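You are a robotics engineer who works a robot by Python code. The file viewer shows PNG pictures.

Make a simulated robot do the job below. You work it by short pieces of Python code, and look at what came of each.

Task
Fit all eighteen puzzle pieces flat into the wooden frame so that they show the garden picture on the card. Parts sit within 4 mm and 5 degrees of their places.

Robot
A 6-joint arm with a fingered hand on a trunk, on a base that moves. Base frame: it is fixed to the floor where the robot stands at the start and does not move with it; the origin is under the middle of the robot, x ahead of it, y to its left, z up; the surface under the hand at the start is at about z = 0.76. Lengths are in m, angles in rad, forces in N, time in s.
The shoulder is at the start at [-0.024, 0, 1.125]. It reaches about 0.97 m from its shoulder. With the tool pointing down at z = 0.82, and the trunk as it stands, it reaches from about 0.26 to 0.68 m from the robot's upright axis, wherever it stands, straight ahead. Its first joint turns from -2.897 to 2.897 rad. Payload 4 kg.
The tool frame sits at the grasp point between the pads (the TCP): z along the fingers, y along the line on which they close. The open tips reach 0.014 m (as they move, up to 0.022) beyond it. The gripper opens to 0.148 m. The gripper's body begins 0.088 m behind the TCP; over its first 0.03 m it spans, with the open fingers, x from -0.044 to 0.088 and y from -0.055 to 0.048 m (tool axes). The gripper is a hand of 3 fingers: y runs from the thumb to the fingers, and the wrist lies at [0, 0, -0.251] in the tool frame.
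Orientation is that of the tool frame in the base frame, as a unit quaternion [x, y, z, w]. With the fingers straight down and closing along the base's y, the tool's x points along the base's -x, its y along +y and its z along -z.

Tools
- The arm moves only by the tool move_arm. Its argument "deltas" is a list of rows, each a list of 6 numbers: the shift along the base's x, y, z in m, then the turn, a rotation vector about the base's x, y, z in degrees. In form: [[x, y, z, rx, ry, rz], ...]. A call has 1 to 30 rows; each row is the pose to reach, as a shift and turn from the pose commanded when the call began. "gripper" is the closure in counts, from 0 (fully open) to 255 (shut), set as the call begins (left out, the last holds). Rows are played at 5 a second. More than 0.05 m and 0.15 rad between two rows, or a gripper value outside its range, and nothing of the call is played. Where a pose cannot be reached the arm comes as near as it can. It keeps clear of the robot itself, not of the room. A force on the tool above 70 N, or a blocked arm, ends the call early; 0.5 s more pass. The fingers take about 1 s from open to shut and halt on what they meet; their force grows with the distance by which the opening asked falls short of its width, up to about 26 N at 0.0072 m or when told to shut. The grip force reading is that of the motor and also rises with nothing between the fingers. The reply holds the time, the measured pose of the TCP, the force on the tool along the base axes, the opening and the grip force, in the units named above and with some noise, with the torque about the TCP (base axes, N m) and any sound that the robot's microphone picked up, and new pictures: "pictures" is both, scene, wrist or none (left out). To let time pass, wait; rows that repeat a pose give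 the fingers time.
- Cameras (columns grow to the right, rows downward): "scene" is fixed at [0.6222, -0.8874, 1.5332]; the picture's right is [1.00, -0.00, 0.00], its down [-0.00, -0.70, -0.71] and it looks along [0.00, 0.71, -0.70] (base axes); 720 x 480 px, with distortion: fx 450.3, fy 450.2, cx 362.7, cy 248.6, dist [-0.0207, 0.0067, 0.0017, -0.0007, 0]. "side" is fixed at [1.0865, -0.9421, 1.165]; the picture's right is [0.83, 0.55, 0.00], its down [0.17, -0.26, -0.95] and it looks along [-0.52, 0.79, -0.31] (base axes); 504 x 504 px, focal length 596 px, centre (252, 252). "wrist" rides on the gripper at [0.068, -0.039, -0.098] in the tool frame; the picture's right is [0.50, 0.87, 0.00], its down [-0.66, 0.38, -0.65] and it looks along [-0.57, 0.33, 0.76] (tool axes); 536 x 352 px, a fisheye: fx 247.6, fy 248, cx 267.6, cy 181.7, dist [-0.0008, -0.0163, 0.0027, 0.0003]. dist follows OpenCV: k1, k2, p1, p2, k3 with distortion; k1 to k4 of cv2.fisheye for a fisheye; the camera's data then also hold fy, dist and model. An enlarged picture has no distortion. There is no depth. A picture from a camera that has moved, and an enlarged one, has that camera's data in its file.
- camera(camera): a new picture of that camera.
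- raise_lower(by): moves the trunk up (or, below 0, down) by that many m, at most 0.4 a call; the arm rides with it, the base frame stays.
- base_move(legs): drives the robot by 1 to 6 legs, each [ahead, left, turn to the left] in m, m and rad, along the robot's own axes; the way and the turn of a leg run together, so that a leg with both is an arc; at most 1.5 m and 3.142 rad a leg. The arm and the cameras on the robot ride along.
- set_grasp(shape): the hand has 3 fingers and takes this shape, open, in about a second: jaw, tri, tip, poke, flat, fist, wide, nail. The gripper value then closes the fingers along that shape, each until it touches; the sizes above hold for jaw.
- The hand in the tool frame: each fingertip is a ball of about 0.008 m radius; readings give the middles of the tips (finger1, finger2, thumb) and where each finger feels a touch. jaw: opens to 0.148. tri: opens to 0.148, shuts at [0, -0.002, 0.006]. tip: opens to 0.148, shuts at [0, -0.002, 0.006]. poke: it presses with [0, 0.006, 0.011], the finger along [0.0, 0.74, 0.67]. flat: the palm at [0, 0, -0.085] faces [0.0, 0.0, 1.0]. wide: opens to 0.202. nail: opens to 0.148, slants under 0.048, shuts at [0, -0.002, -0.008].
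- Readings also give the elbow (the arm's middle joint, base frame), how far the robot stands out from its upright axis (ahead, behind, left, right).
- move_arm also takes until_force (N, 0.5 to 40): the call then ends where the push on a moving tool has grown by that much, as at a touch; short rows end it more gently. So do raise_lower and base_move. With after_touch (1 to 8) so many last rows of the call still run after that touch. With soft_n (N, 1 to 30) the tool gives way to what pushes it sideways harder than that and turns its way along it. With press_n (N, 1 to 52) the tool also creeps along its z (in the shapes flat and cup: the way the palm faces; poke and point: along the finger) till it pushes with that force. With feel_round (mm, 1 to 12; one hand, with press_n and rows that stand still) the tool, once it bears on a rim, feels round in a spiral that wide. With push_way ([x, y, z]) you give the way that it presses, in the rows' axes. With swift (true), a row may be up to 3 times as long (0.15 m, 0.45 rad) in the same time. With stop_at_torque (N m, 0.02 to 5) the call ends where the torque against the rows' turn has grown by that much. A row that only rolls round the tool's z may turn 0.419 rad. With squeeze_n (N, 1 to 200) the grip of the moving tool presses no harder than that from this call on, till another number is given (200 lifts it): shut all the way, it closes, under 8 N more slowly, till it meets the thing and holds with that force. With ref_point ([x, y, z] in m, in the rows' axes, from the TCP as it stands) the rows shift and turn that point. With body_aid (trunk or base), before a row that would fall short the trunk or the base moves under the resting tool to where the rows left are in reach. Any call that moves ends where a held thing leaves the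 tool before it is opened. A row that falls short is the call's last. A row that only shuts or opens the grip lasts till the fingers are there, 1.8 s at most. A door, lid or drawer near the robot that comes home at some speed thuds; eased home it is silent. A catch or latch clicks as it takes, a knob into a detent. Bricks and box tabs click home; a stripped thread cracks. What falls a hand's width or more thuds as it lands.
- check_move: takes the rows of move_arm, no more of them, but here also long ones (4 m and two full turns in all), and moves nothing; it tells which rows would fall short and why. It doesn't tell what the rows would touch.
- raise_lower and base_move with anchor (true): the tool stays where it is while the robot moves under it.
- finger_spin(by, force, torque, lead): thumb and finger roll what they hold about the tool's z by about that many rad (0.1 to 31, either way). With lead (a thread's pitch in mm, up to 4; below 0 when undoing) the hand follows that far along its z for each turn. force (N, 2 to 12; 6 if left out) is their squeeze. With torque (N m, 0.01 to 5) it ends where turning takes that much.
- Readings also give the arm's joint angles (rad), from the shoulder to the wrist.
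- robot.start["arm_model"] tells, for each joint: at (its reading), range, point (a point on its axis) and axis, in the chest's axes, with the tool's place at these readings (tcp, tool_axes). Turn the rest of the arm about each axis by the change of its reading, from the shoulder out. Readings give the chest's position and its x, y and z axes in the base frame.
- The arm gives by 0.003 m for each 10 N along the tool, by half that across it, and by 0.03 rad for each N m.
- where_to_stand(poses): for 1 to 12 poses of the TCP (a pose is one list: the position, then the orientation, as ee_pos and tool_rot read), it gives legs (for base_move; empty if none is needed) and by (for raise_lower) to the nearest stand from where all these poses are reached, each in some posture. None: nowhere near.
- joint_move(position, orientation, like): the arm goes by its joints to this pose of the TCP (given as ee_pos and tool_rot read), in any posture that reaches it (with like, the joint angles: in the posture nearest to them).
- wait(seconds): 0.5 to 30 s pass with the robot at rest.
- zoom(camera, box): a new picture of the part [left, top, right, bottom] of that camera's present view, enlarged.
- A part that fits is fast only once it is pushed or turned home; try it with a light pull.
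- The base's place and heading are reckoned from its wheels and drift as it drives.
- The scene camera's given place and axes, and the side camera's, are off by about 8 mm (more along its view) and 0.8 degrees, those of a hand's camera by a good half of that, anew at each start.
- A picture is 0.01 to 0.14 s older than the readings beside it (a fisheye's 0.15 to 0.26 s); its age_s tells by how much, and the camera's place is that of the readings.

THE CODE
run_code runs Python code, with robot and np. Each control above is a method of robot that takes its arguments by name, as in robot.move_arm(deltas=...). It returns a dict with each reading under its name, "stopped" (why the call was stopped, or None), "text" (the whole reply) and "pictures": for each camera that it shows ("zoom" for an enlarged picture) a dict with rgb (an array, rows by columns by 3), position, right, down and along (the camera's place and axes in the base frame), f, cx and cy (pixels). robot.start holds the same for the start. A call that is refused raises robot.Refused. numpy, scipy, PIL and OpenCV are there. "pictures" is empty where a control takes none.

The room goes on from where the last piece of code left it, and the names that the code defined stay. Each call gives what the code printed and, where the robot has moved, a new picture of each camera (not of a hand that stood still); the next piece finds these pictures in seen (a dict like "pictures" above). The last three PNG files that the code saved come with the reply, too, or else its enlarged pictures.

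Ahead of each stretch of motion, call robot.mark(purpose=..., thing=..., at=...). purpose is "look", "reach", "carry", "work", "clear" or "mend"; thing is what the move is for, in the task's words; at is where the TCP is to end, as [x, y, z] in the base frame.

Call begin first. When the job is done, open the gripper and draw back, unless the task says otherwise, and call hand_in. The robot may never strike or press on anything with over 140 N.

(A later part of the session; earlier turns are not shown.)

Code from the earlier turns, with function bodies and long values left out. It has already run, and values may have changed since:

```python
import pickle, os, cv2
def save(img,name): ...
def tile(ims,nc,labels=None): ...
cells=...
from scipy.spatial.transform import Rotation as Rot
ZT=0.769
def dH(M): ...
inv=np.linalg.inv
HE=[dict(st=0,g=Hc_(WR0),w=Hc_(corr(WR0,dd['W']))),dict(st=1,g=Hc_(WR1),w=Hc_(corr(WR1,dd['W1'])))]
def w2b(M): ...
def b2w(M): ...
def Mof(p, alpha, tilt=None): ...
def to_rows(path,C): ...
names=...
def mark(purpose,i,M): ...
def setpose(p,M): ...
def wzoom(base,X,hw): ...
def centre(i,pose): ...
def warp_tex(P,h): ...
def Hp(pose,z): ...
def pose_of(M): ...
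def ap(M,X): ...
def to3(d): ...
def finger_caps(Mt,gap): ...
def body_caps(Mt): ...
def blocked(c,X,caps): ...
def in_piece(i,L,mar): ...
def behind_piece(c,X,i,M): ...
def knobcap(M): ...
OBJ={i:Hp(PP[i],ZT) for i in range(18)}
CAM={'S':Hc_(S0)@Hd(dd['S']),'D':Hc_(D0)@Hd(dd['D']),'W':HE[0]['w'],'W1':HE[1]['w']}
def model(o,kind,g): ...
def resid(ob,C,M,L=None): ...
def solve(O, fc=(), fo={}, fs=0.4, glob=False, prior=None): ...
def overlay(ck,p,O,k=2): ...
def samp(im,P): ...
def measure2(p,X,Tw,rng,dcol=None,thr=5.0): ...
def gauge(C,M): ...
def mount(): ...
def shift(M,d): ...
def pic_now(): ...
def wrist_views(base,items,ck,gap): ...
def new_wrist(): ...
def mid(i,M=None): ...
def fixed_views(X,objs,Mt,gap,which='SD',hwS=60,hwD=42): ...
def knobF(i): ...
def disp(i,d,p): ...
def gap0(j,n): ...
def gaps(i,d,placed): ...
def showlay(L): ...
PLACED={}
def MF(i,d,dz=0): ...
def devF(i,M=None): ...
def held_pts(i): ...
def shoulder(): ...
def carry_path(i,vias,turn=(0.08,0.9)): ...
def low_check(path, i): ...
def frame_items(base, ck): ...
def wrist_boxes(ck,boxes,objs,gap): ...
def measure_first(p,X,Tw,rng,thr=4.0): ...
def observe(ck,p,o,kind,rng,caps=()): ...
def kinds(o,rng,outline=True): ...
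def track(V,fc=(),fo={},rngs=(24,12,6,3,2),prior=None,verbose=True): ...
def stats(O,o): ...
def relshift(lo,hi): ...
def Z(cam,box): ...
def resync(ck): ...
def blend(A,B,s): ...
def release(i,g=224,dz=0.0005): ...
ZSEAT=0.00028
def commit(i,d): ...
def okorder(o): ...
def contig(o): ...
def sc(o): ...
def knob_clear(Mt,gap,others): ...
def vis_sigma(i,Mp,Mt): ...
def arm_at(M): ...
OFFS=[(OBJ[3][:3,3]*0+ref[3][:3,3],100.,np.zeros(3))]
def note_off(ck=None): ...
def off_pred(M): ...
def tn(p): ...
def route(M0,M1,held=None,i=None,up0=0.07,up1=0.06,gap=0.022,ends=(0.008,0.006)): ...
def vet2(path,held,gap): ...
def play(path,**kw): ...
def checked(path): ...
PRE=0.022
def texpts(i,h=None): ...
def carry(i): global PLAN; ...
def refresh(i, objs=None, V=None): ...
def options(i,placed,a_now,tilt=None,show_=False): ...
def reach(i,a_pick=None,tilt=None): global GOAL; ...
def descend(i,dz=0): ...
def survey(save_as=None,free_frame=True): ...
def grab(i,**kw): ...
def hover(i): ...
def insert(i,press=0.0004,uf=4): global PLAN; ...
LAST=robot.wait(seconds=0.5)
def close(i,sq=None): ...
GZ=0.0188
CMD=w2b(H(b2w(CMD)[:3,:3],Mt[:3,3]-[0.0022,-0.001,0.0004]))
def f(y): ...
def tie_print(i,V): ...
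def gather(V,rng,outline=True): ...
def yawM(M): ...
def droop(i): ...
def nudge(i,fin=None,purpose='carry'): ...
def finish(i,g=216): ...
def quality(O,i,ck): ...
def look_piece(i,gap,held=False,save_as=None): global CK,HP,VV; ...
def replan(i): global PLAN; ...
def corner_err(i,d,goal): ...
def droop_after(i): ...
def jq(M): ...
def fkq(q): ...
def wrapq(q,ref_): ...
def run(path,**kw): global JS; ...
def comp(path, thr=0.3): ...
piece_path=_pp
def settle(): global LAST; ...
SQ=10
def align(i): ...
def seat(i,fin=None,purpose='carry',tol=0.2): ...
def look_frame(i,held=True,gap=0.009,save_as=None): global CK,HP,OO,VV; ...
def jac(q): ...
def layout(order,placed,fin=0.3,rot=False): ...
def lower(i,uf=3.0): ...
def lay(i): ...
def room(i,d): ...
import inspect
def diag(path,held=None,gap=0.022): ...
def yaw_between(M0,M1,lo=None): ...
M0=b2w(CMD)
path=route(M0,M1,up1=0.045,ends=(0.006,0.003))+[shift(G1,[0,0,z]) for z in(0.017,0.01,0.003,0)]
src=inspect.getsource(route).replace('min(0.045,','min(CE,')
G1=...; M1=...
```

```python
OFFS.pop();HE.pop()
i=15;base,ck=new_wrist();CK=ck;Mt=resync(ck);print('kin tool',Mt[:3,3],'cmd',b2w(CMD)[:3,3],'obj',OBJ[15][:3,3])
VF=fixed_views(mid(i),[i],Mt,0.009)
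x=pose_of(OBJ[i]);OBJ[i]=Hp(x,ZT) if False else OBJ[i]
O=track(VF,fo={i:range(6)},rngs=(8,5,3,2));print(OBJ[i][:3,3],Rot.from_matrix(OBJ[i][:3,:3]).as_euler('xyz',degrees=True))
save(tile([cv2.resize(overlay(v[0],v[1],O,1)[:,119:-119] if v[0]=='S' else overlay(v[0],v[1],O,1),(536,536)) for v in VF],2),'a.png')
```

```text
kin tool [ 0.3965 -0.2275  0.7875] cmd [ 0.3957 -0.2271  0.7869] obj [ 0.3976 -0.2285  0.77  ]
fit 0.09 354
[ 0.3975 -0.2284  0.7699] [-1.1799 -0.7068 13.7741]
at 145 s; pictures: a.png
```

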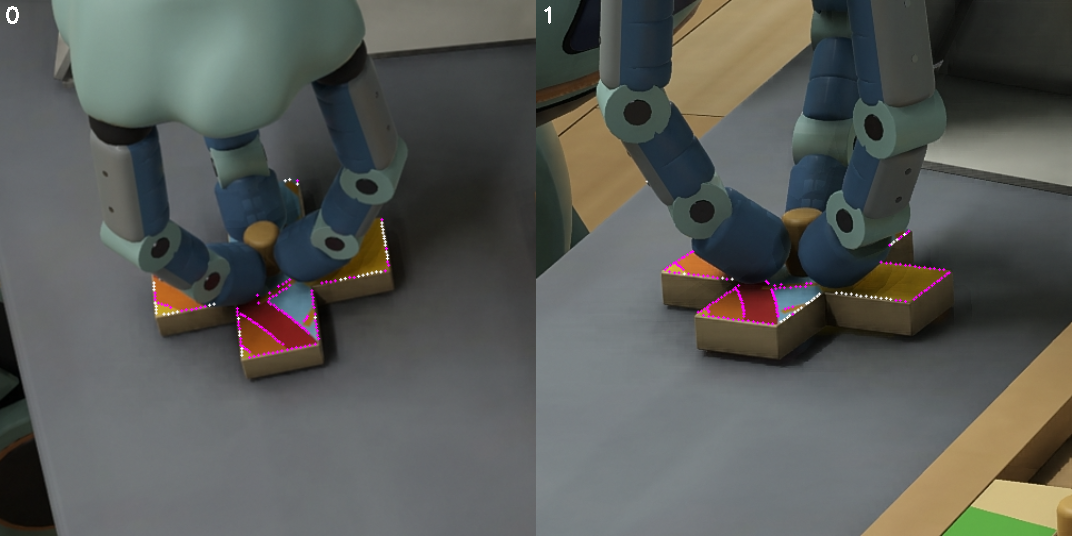

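```python
C0_=CAM[ck].copy();best=None
V=wrist_views(base,[([i],mid(i),85)],ck,0.009)
for hz in(0.0170,0.018,0.019):
  for hx in(-0.001,0,0.001):
    Tm=C0_@inv(mount());Tm[:3,3]=OBJ[i][:3,3]-Tm[:3,:3]@[hx,-0.0007,hz];CAM[ck]=Tm@mount()
    pr=lambda C,M:np.r_[dH(inv(C0_)@C[ck])[3:]/0.004*0.5,(C[ck][:3,3]-C0_[:3,3])/0.003]
    O=track(V,fc=[ck],rngs=(8,5,3,2.5),prior=pr,verbose=False);n,tot=quality(O,i,ck)
    hp=inv(resync(ck))@OBJ[i];print(hz,hx,n,tot,(hp[:3,3]*1000).round(2))
    if best is None or n>best[0]:best=(n,tot,CAM[ck].copy())
CAM[ck]=best[2];O=track(V+VF,fc=[ck],fo={i:range(6)},rngs=(3,2),prior=pr)
hp=inv(resync(ck))@OBJ[i];print((hp[:3,3]*1000).round(2),stats(O,i),(resync(ck)[:3,3]-b2w(CMD)[:3,3])*1000)
save(overlay(ck,V[0][1],O,1),'a.png')
```

```text
0.017 -0.001 9 10 [-0.31 -0.6  17.73]
0.017 0 9 10 [-0.31 -0.61 17.73]
0.017 0.001 9 10 [-0.31 -0.61 17.74]
0.018 -0.001 9 10 [-0.31 -0.6  17.75]
0.018 0 9 10 [-0.31 -0.6  17.74]
0.018 0.001 8 10 [-0.32 -0.59 17.76]
0.019 -0.001 9 10 [-0.3  -0.61 17.72]
0.019 0 9 10 [-0.31 -0.6  17.74]
0.019 0.001 9 10 [-0.3  -0.6  17.72]
fit 0.09 460
[-0.31 -0.6  17.73] D tex n63 0.01/0.12; D edge n122 -0.09/0.21; S tex n63 -0.01/0.07; S edge n100 -0.12/0.60; W59 tex n9 0.01/0.03; W59 edge n85 0.02/0.16 [ 2.3956 -1.7137  0.72  ]
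at 145 s; pictures: a.png
```

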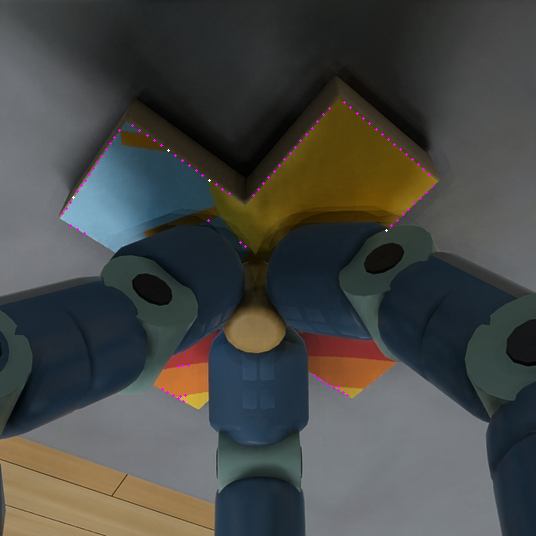

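```python
HP=hp;note_off();hover(15)
```

```text
plan {'fin': array([ 0.1942,  0.0688, -0.    ]), 'ins': array([ 0.1942,  0.3484, -0.    ]), 'c': np.float64(0.6688115261050227)}
route rows 16 easel 0.038 wall 0.193 turn -86
over knobs 0.021
t 149.2 stopped None read-cmd mm [1.5 0.2 2.4] deg [0.01 0.11 0.08] F [-0.6, 0.1, -0.2] gap 0.0098 grip 9.9 trunk [-0.275, 0.042]
fit 0.12 3540
change in hand mm [-0.07  0.13  0.37] deg [ 0.43  0.6  -0.38]
piece 15 dev mm [0.35 1.15] yaw deg -0.52 z 15.12 tilt [ 0.58 -0.33] | tool-cmd [ 3.31 -1.16  0.92] [-0.04  0.1  -0.14]
    [('W60', 17, 18), ('S', 49, 49), ('D', 39, 41)]
{('F', 'U'): -0.25, (1, 'D'): 1.83, (1, 'L'): 0.96, (0, 'D'): 1.53}
at 150 s; pictures: scene, wrist, side, a.png
```

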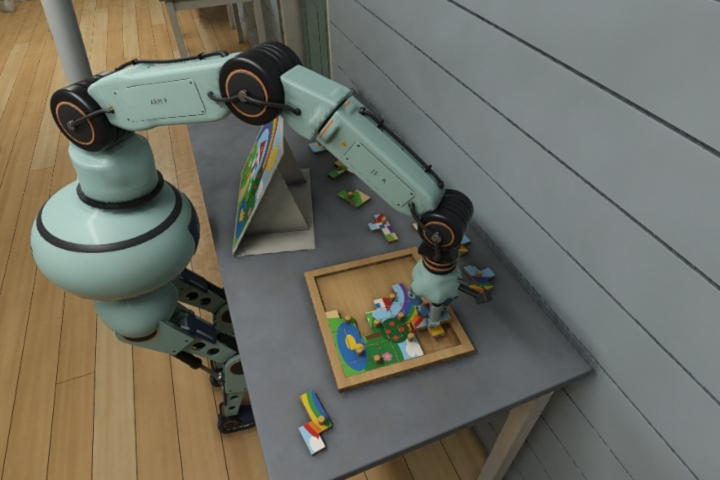

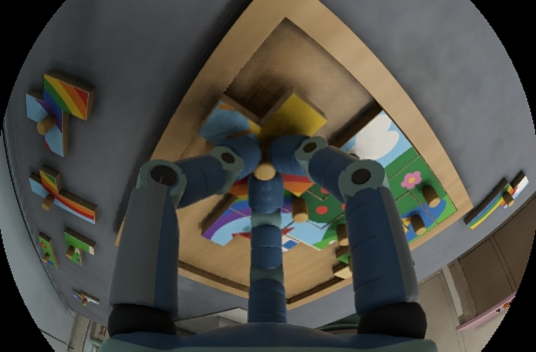

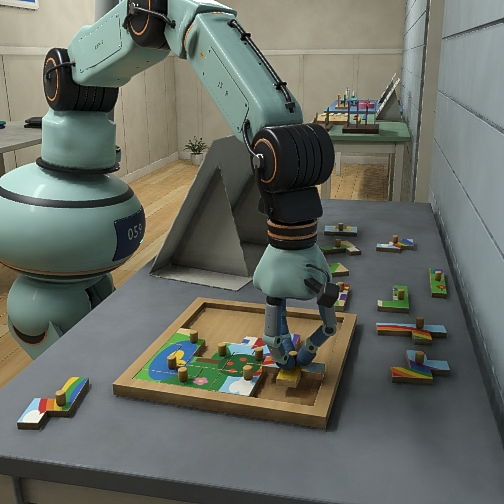

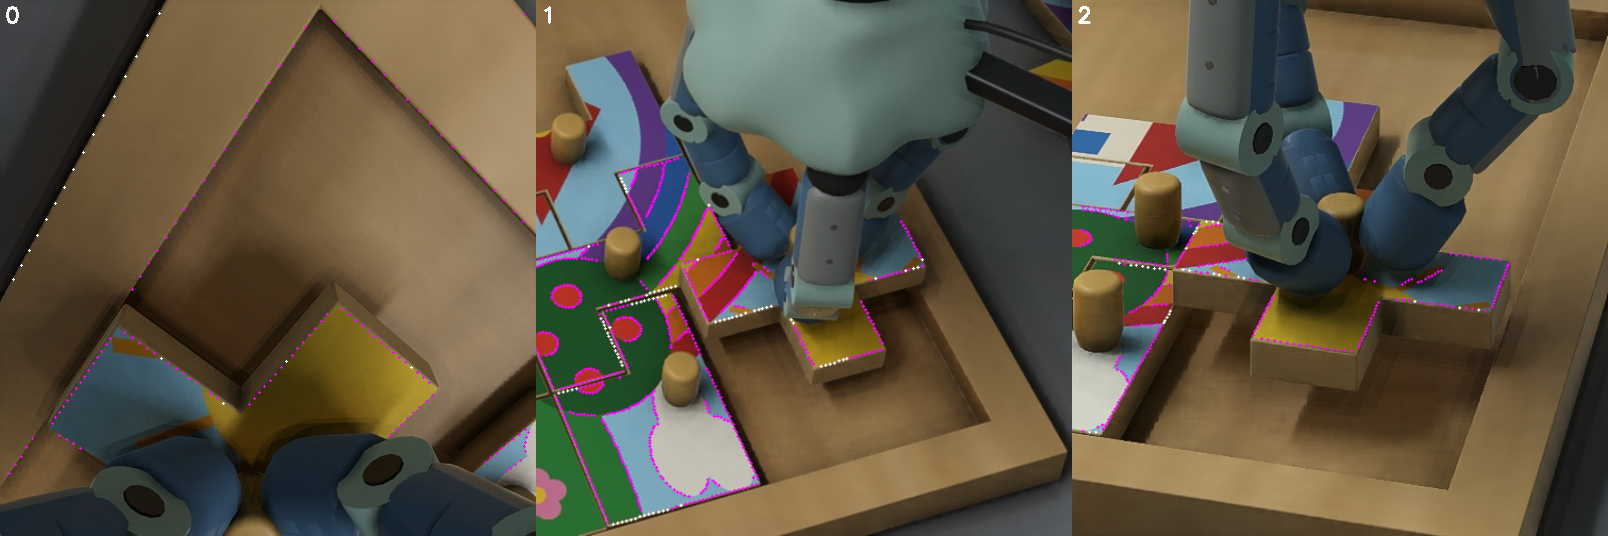

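```python
ok=lay(15)
```

```text
plan {'fin': array([ 0.1969,  0.0634, -0.    ]), 'ins': array([ 0.1969,  0.3532, -0.    ]), 'c': np.float64(0.6640444307524691)} {('F', 'U'): 0.66, (1, 'D'): 0.91, (1, 'L'): 1.16, (0, 'D'): 0.66}
t 150.5 stopped None read-cmd mm [ 0.4 -0.3  1.4] deg [ 0.01  0.11 -0.09] F [-0.4, -0.5, 0.1] gap 0.0095 grip 10.1 trunk [-0.275, 0.042]
fit 0.13 3507
change in hand mm [ 0.17  0.4  -0.39] deg [ 0.53 -0.73  0.45]
piece 15 dev mm [0.28 0.68] yaw deg 0.42 z 12.11 tilt [-0.14 -0.86] | tool-cmd [ 3.22 -1.04  1.44] [-0.04  0.1  -0.16]
    [('W61', 8, 8), ('S', 50, 50), ('D', 39, 44)]
aligned {('F', 'U'): 0.24, (1, 'D'): 1.13, (1, 'L'): 1.51, (0, 'D'): 0.89}
t 152.8 stopped None read-cmd mm [ 1.  -0.5  1.7] deg [-0.05  0.01 -0.02] F [0.4, 0.3, 0.6] gap 0.0091 grip 9.6 trunk [-0.275, 0.042]
fit 0.16 3613
change in hand mm [-0.16 -0.02 -0.48] deg [-0.85  0.21  0.3 ]
piece 15 dev mm [ 0.76 -0.31] yaw deg 0.22 z 0.20 tilt [0.09 0.02] | tool-cmd [ 3.17 -1.83  1.7 ] [-0.02  0.13 -0.24]
    [('W62', 8, 8), ('S', 49, 49), ('D', 43, 46)]
lowered {('F', 'U'): 1.28, (1, 'D'): 0.19, (1, 'L'): 1.84, (0, 'D'): -0.04}
7:0.53 5:0.62 17:0.95 9:1.50 14:0.75 12:0.83 13:0.88 10:0.58 11:0.58 4:0.35
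HOLD: room [(np.float64(0.35), np.float64(0.56), 4)]
at 153 s; pictures: scene, wrist, side, a.png
```

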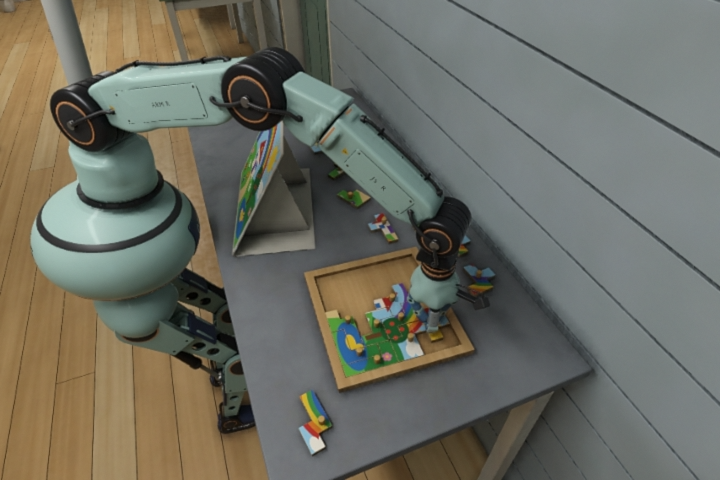

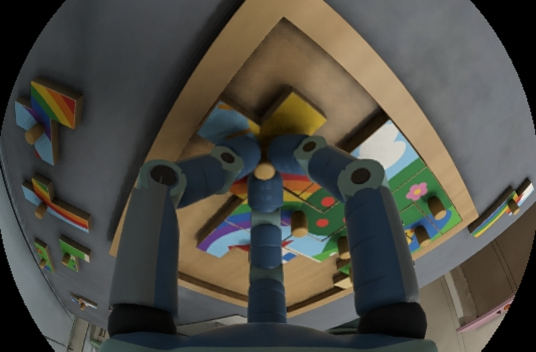

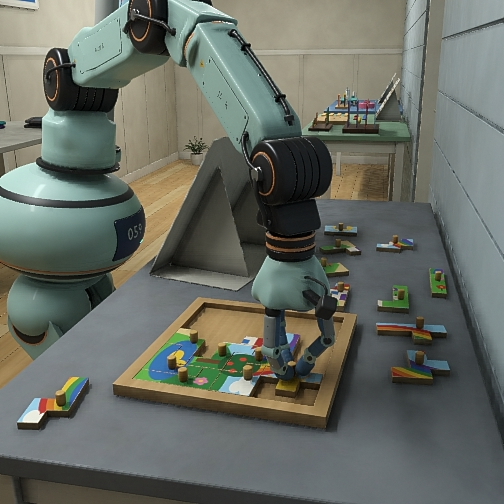

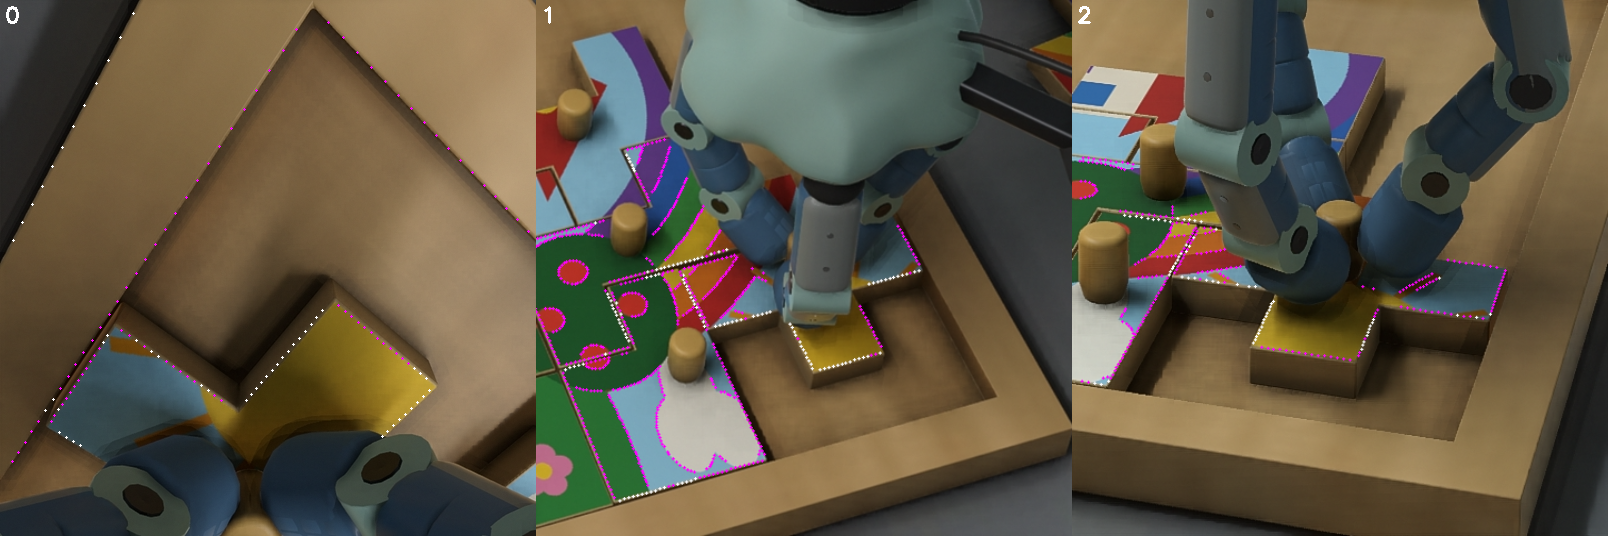

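```python
for d in([0.76,-0.31,0.004],[0.2,0,0],[0,0,0],[-0.3,0,0],[-0.3,0.3,0],[0,-0.3,0]):
    print(d,room(15,np.array(d)))
```

```text
7:0.53 5:0.62 17:0.95 9:1.50 14:0.75 12:0.83 13:0.88 10:0.58 11:0.58 4:0.35
[0.76, -0.31, 0.004] [(np.float64(0.35), np.float64(0.56), 4)]
7:0.53 5:0.62 17:0.95 9:1.50 14:0.75 12:0.83 13:0.79 10:0.58 11:0.58 4:0.53
[0.2, 0, 0] []
7:0.53 5:0.62 17:0.98 9:1.50 14:0.71 12:0.83 13:0.79 10:0.58 11:0.58 4:0.53
[0, 0, 0] []
7:0.53 5:0.62 17:0.98 9:1.50 14:0.65 12:0.83 13:0.70 10:0.58 11:0.58 4:0.53
[-0.3, 0, 0] []
7:0.53 5:0.62 17:0.98 9:1.50 14:0.71 12:0.83 13:0.64 10:0.58 11:0.58 4:0.56
[-0.3, 0.3, 0] []
7:0.53 5:0.62 17:0.98 9:1.50 14:0.70 12:0.83 13:0.80 10:0.58 11:0.58 4:0.38
[0, -0.3, 0] [(np.float64(0.38), np.float64(0.56), 4)]
at 153 s; pictures: none, as the robot has not moved
```

```python
r=seat(15,fin=[0.0,0.15,0]);d=devF(15)[0];print(room(15,d))
```

```text
t 153.8 stopped None read-cmd mm [ 0.4 -0.3  1. ] deg [-0.05  0.01  0.21] F [1.1, -0.3, -0.1] gap 0.0091 grip 10.2 trunk [-0.275, 0.042]
fit 0.14 3638
change in hand mm [ 0.24 -0.    0.7 ] deg [ 0.16 -0.11 -0.33]
piece 15 dev mm [-0.02 -0.02] yaw deg -0.10 z 0.32 tilt [-0.03 -0.14] | tool-cmd [ 2.92 -1.62  1.  ] [-0.03  0.12 -0.01]
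    [('W63', 14, 15), ('S', 48, 48), ('D', 38, 41)]
seated {('F', 'U'): 1.01, (1, 'D'): 0.56, (1, 'L'): 0.84, (0, 'D'): 0.37}
7:0.53 5:0.62 17:0.98 9:1.50 14:0.71 12:0.83 13:0.76 10:0.58 11:0.58 4:0.50
[]
at 154 s; pictures: scene, wrist, side, a.png
```

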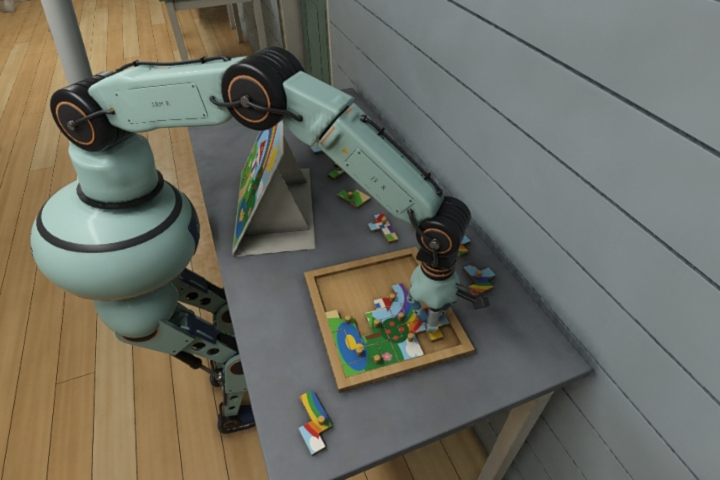

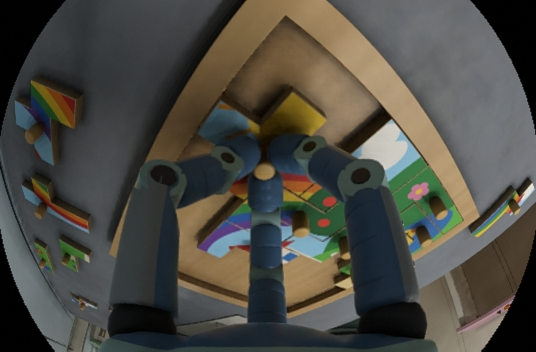

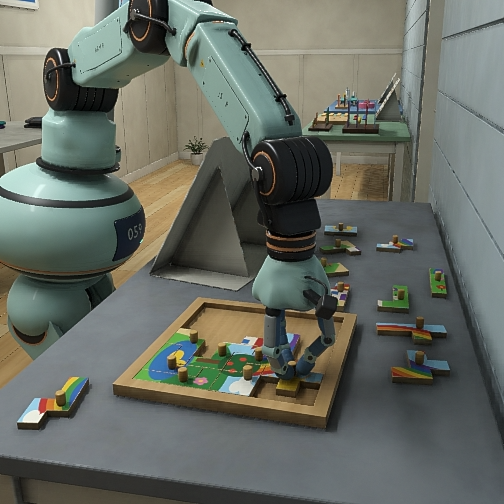

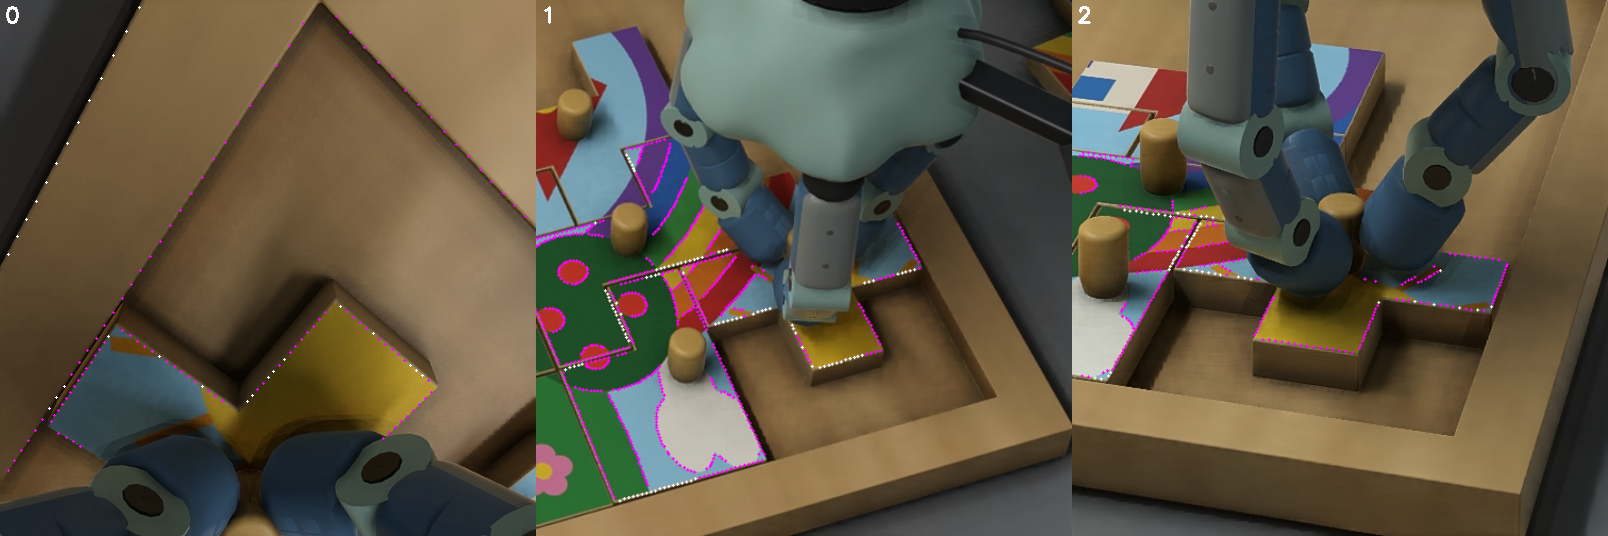

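```python
ok=finish(15)
if ok:
    print(names[7],cells[7])
    for o in options(7,list(PLACED),LAST['joint angles'][6])[:8]:print(np.round(o,3))
```

```text
t 154.7 stopped None read-cmd mm [-0.9 -0.6  2.4] deg [-0.05  0.01  0.21] F [0.4, -0.4, 0.5] gap 0.0219 grip 0.0 trunk [-0.275, 0.042]
None
fit 0.13 3612
piece 15 dev mm [-0.45 -0.56] yaw deg -0.46 z 0.26 tilt [-0.11 -0.15] | tool-cmd [ 2.01 -1.47  0.98] [-0.03  0.09 -0.02]
    [('W64', 42, 62), ('S', 65, 65), ('D', 36, 37)]
LAID 15 [-0.45 -0.56] -0.46 {('F', 'U'): 1.48, (1, 'D'): 0.13, (1, 'L'): 0.16, (0, 'D'): 0.01}
T piece with the path [(5, 6), (4, 5), (4, 6), (4, 7), (6, 6)]
[ 1.006 60.     0.841  0.086  5.667  0.056  0.14   2.401  0.099 48.553 70.286]
[  1.078  50.    350.841   0.085   4.918   0.057   0.142   2.575   0.274  38.551  70.29 ]
[ 1.425 70.    10.841  0.084  2.033  0.057  0.142  2.226 -0.075 58.554 70.283]
[  1.681 170.    110.841   0.118   4.918   0.057   0.189   0.481  -1.82  158.553  70.276]
[  1.752 180.    120.841   0.128   5.667   0.056   0.189   0.306  -1.995 168.551  70.279]
[  2.255 190.    130.841   0.128   2.033   0.057   0.189   0.132  -2.17  178.549  70.282]
[  4.553 290.    230.841   0.127   4.918   0.057   0.189  -1.613   2.368 278.535 289.685]
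[  4.752 300.    240.841   0.15    5.667   0.056   0.189  -1.788   2.193 288.535 289.684]
at 155 s; pictures: scene, wrist, side, a.png
```

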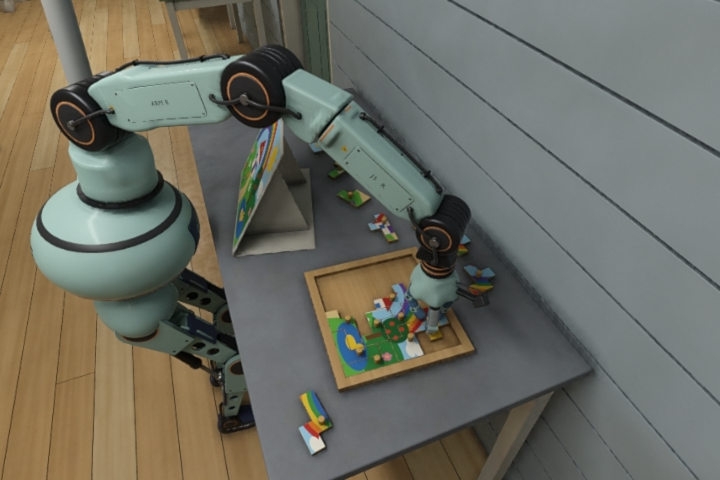

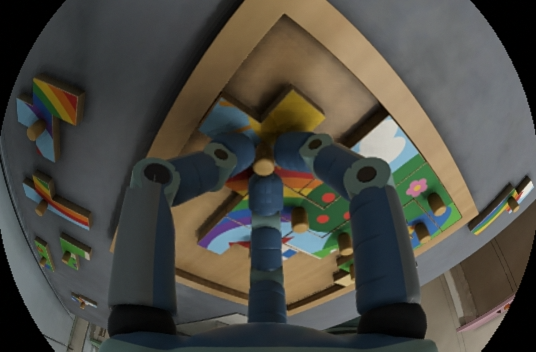

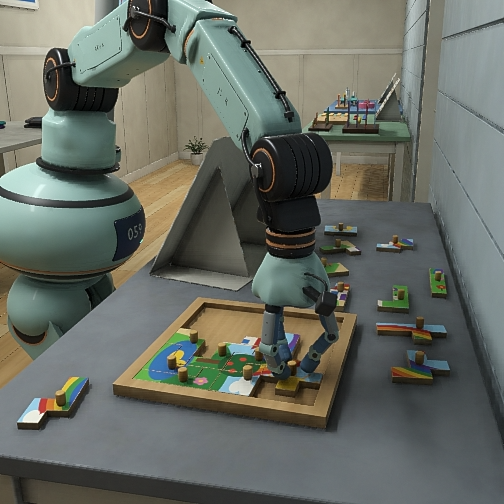

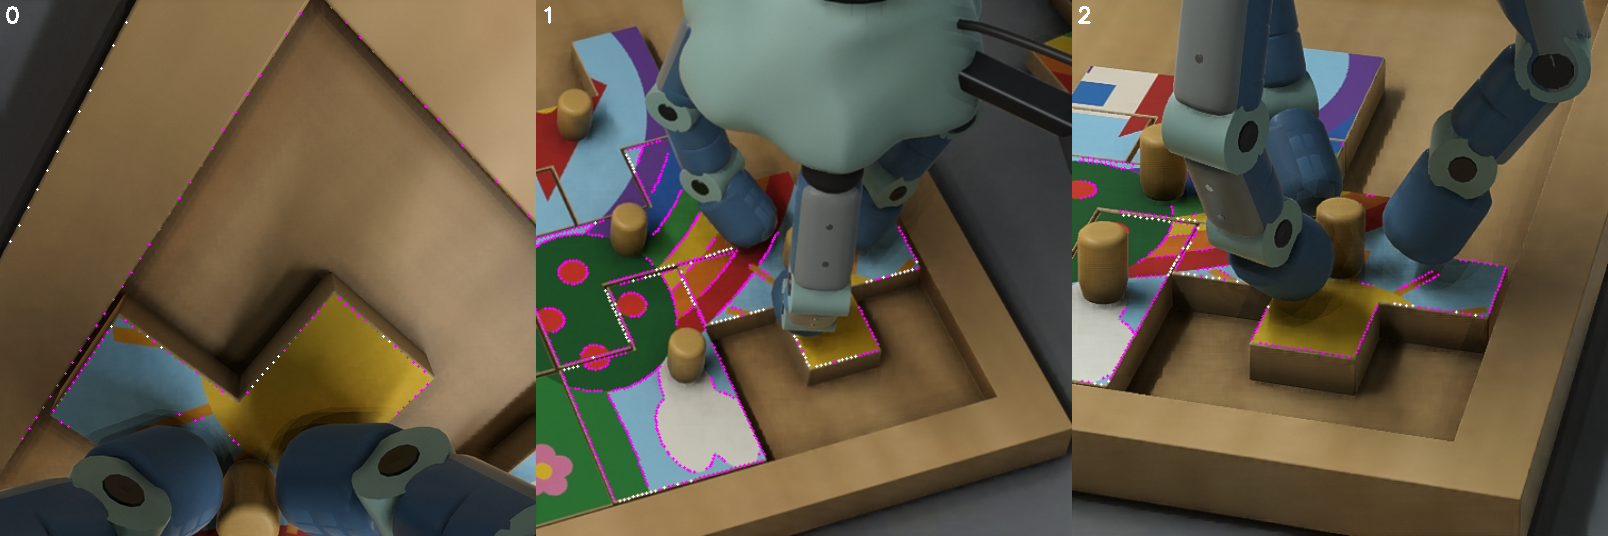

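```python
settle_src=inspect.getsource(settle);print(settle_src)
d=look_frame(15,held=False,gap=0.022);print(room(15,d));Mt=resync(CK);print((inv(Mt)@OBJ[15])[:3,3]*1000,HP[:3,3]*1000)
for dd in([0,0.3,-0.008],[0,0.5,-0.008],[-0.3,0.3,-0.008],[0,0.7,-0.008]):print(dd,room(15,np.array(dd)))
```

```text
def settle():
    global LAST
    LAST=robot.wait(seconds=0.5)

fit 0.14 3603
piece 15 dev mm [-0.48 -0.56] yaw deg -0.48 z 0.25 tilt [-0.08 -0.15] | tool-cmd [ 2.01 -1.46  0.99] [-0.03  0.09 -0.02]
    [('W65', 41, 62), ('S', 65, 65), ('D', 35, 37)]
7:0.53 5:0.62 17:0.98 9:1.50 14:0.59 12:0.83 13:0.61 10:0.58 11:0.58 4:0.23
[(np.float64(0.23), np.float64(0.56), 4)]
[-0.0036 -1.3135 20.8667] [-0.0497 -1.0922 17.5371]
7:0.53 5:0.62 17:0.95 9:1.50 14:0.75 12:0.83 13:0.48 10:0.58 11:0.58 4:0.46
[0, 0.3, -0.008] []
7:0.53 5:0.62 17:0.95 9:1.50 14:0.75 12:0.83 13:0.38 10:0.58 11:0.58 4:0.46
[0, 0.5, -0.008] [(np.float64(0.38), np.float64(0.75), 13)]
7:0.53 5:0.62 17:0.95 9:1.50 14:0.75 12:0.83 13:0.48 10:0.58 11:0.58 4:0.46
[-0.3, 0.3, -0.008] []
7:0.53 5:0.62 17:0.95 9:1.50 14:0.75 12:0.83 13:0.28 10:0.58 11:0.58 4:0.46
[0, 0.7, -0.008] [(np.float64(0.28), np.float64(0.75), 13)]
at 155 s; pictures: 1036_zoom.png, 1037_zoom.png, 1038_zoom.png
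```

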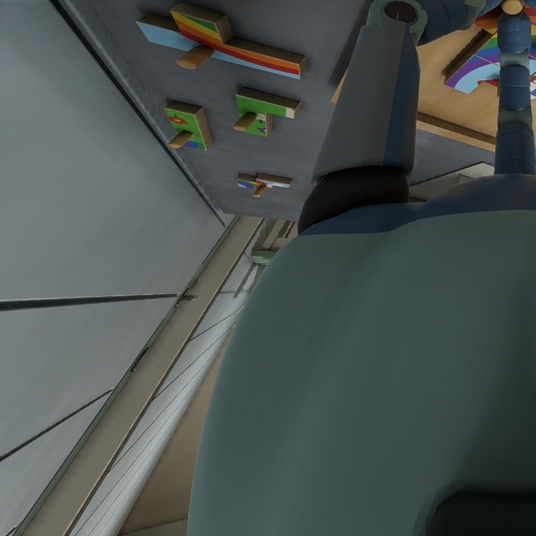

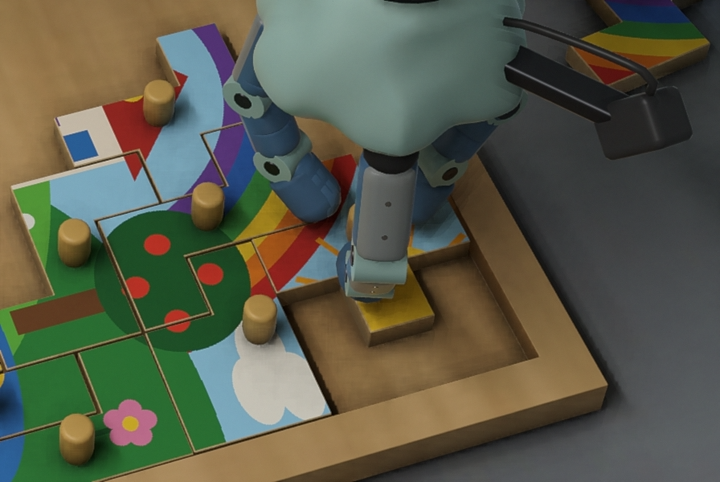

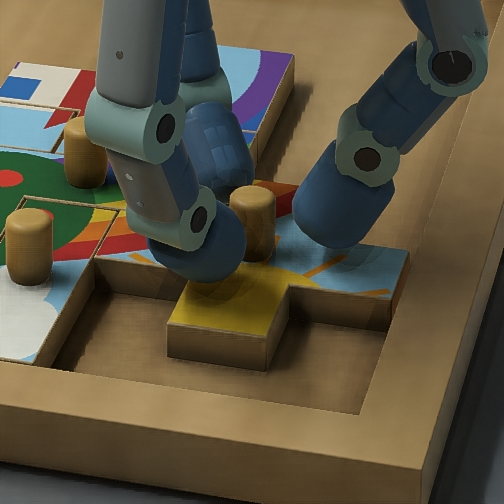

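```python
for dd in([0,0.05,0.005],[0,0.05,0],[0,0.2,0.005]):print(dd,room(15,np.array(dd)))
i=15;del PLACED[15];HP=inv(resync(CK))@OBJ[15];fin=np.array([0.05,0.2,0.004])
C=b2w(CMD);pp=piece_path(i,[MF(i,fin,ZSEAT)]*2,level=0)
mark('mend',i,pp[-1]);r=run([C]+pp,gripper=255,squeeze_n=SQ);settle()
d=look_frame(15,save_as='a.png');print(gaps(15,d,PLACED),room(15,d))
```

```text
7:0.53 5:0.62 17:0.98 9:1.50 14:0.65 12:0.83 13:0.75 10:0.58 11:0.58 4:0.50
[0, 0.05, 0.005] []
7:0.53 5:0.62 17:0.97 9:1.50 14:0.74 12:0.83 13:0.76 10:0.58 11:0.58 4:0.56
[0, 0.05, 0] []
7:0.53 5:0.62 17:0.98 9:1.50 14:0.68 12:0.83 13:0.72 10:0.58 11:0.58 4:0.50
[0, 0.2, 0.005] []
t 156.1 stopped None read-cmd mm [0.  0.  1.6] deg [-0.05  0.01 -0.09] F [0.8, -0.4, 0.0] gap 0.0095 grip 10.1 trunk [-0.275, 0.042]
fit 0.15 3663
  neighbour 1 now [-0.27 -0.65] 0.12 change [ 0.02 -0.53 -0.27]
  neighbour 0 now [ 0.25 -0.65] 0.19 change [-0.02 -0.48  0.42]
change in hand mm [ 0.31 -0.97  0.47] deg [ 0.09 -0.12  0.29]
piece 15 dev mm [ 0.16 -0.08] yaw deg 0.30 z 0.79 tilt [-0.19 -0.27] | tool-cmd [ 2.61 -1.07  1.03] [-0.01  0.06 -0.23]
    [('W66', 28, 31), ('S', 52, 52), ('D', 49, 52)]
7:0.53 5:0.62 17:0.98 9:1.50 14:0.68 12:0.83 13:0.80 10:0.58 11:0.58 4:0.49
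{('F', 'U'): 1.03, (1, 'D'): 0.95, (1, 'L'): 1.13, (0, 'D'): 1.19} []
at 157 s; pictures: scene, wrist, side, a.png
```

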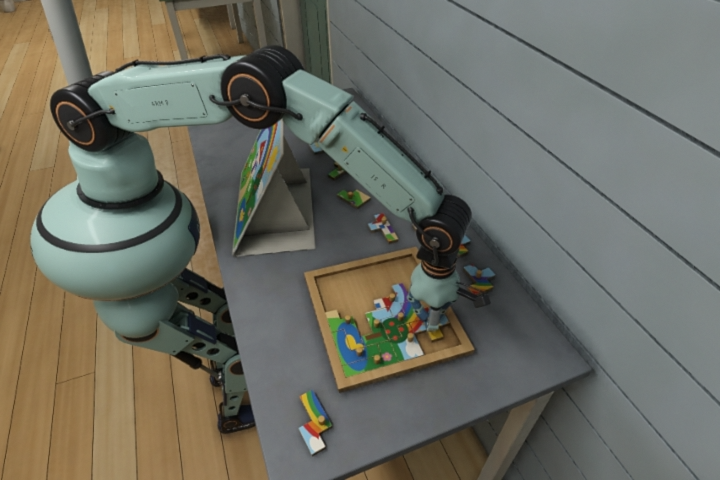

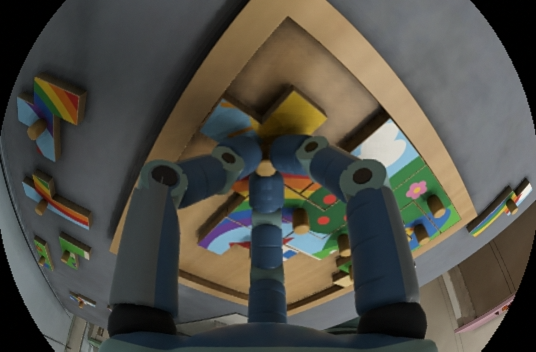

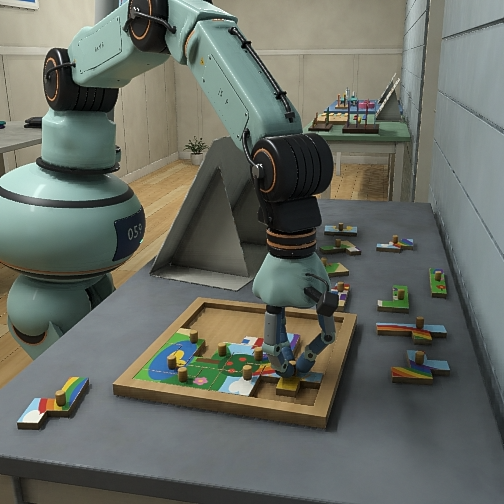

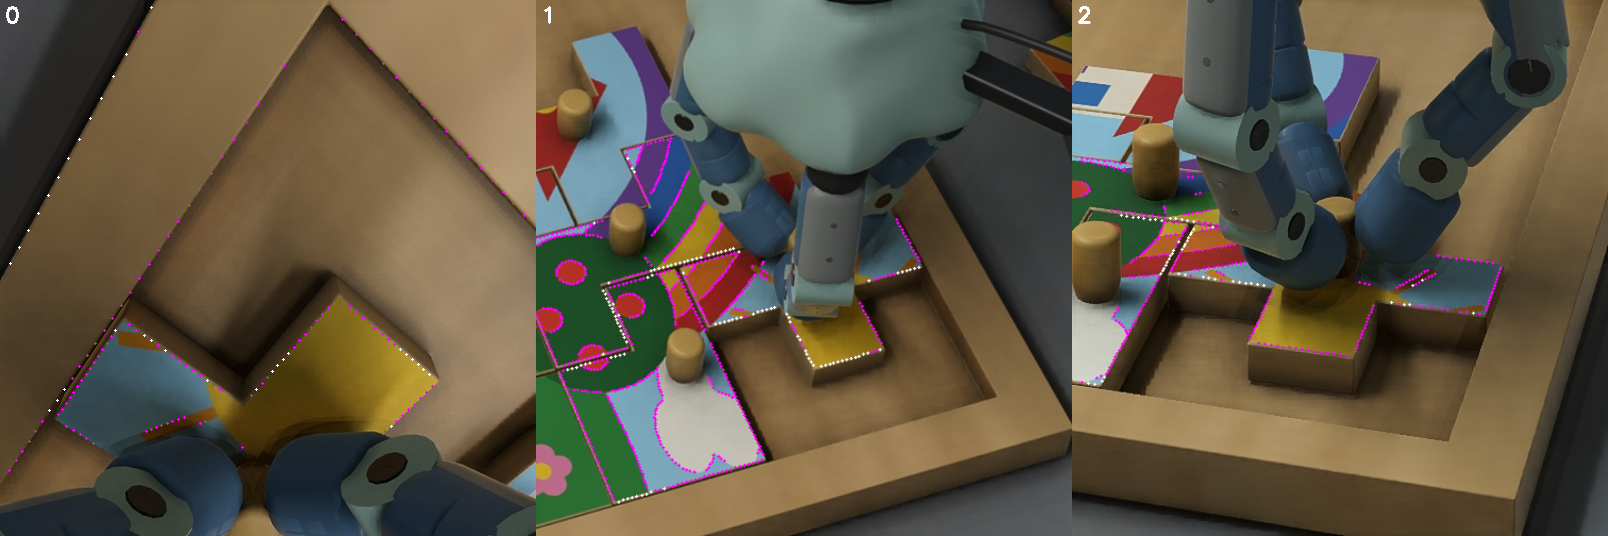

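```python
def finish(i,g=216):
    dz=float(np.clip(0.0183-HP[2,3],0,0.003));C=b2w(CMD)
    path=[shift(C,[0,0,dz])] if dz<0.0003 else [shift(C,[0,0,dz*0.5]),shift(C,[0,0,dz+0.001])]
    mark('clear',i,path[-1]);r=run(path,gripper=g);print('hp z %.1f'%(HP[2,3]*1000),r.get('touch'))
    d=look_frame(i,held=False,gap=r['finger_gap'],save_as='a.png');z,t=devF(i)[1:]
    if abs(z-0.28)<0.5 and np.abs(t).max()<0.6 and not r.get('touch'):
        commit(i,d);print('LAID',i,d[:2].round(2),'%.2f'%np.degrees(d[2]),gaps(i,d,PLACED));return True
    print('NOT FLAT or touching');return False
ok=finish(15)
```

```text
t 157.6 stopped None read-cmd mm [0.  0.  1.7] deg [-0.05  0.01 -0.09] F [-0.6, 0.5, 0.2] gap 0.0235 grip 0.0 trunk [-0.275, 0.042]
hp z 20.4 None
fit 0.15 3633
piece 15 dev mm [0.08 0.05] yaw deg 0.26 z 0.26 tilt [-0.06 -0.08] | tool-cmd [ 2.62 -1.07  1.15] [-0.02  0.05 -0.22]
    [('W67', 70, 75), ('S', 72, 72), ('D', 39, 44)]
LAID 15 [0.08 0.05] 0.26 {('F', 'U'): 0.91, (1, 'D'): 1.11, (1, 'L'): 1.04, (0, 'D'): 1.34}
at 158 s; pictures: scene, wrist, side, a.png
```

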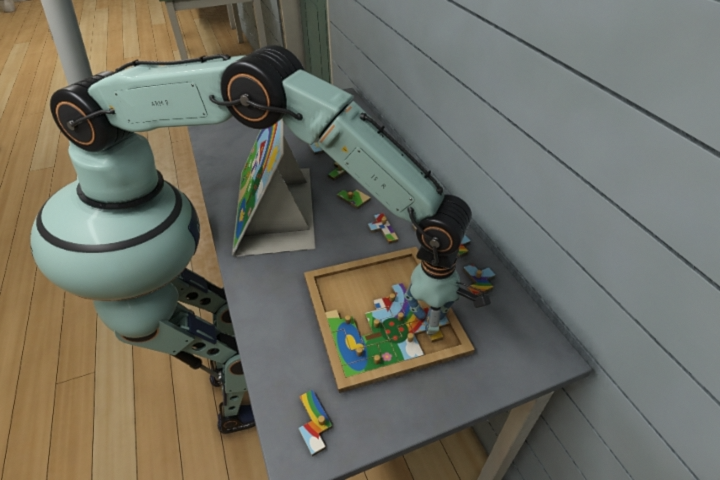

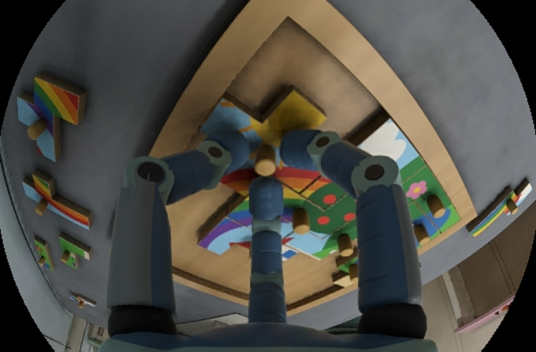

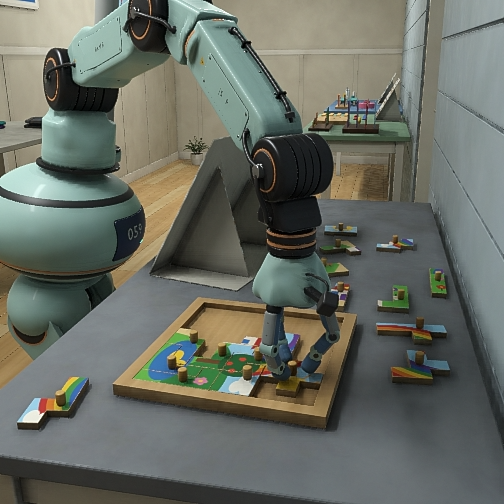

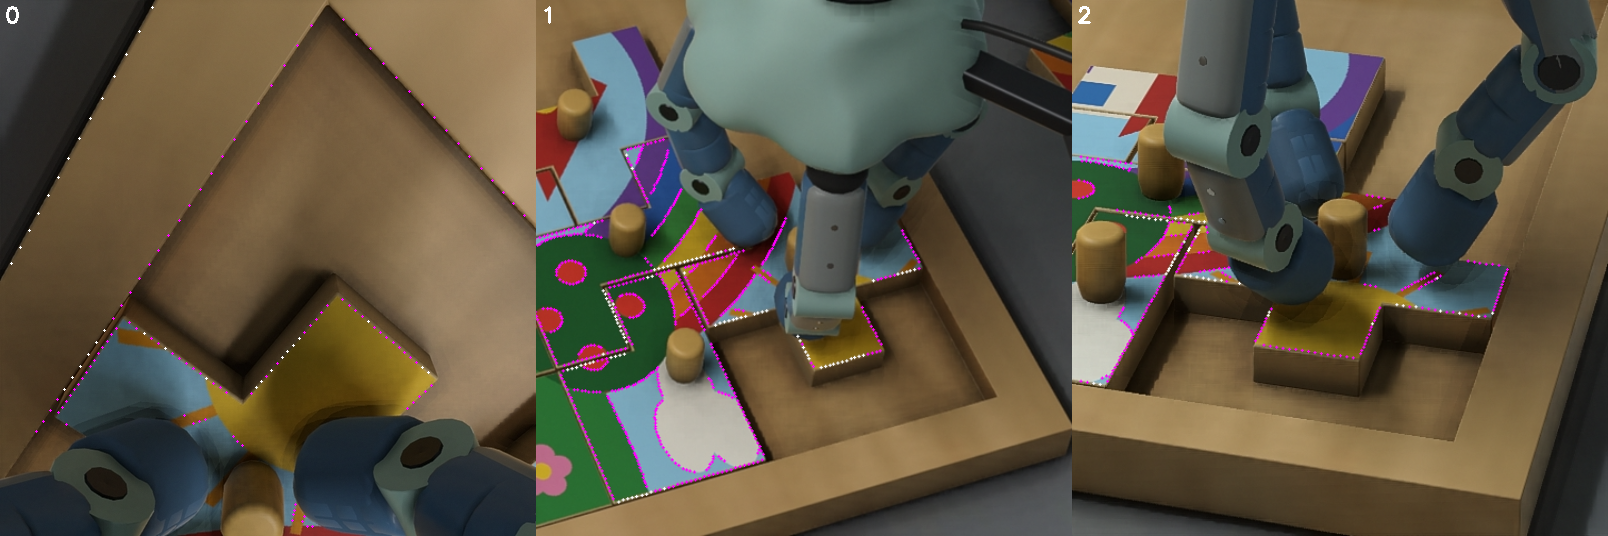

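```python
grab(7);survey()
```

```text
7 [ 1.01 60.    0.84  0.09  5.67  0.06  0.14  2.4   0.1  48.15 70.29]
route rows 18 easel 0.062 wall 0.142 turn 56
t 161.7 stopped None read-cmd mm [0.3 0.4 1.1] deg [ 0.11 -0.12 -0.14] F [-0.5, -0.1, -0.4] gap 0.0236 grip 0.0 trunk [-0.275, 0.042]
knob in tool mm [ 0.28 -0.02 40.45] | (np.int64(81), 81) W68 tex n81 -0.15/0.21; W68 edge n78 0.71/0.72 | tool-cmd [ 1.  -0.3  0.8]
down by picture -21.7 by model -22.0
t 163.0 stopped None read-cmd mm [-0.6  1.5  1.4] deg [ 0.11 -0.12 -0.14] F [-0.4, 0.7, 0.2] gap 0.0236 grip 0.0 trunk [-0.275, 0.042]
t 164.5 stopped None read-cmd mm [-0.7  1.3  1.4] deg [ 0.11 -0.12 -0.14] F [0.5, 0.0, -0.3] gap 0.0097 grip 9.6 trunk [-0.275, 0.042]
[[0.0045, 0.003, 0.0052], [-0.0052, 0.002, 0.0059], [0.0007, -0.0064, 0.005]] [[0.0103, 0.0059, 0.0057], [-0.0105, 0.0056, 0.0052], [-0.0004, -0.0116, 0.0048]]
moved by the grip mm [-0.13 -0.34  0.83] deg [-0.2  -0.95 -2.65]
knob in tool mm [ 0.17 -0.12 18.35] | (np.int64(63), 71) D tex n89 0.07/0.12; D edge n98 0.30/0.36; S tex n59 0.02/0.09; S edge n95 0.21/0.30; W69 tex n67 0.01/0.08; W69 edge n55 0.37/0.44 | tool-cmd [ 0.6 -0.1  1.2]
frame moved [-0.05 -0.03  0.04]
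  3: 0.43 -0.64 0.14°  ;  2: 0.62 -0.32 0.15° change [ 0.06 -0.24  0.16] ;  6: 0.09 -0.87 -0.18°  ;  16: 0.14 -0.63 0.25°  ;  8: -0.15 -0.46 0.31°  ;  1: -0.32 -0.62 0.07°  ;  0: 0.20 -0.64 0.20°  ;  15: 0.10 0.01 0.34°  ;
at 165 s; pictures: scene, wrist, side, a.png, b.png
```

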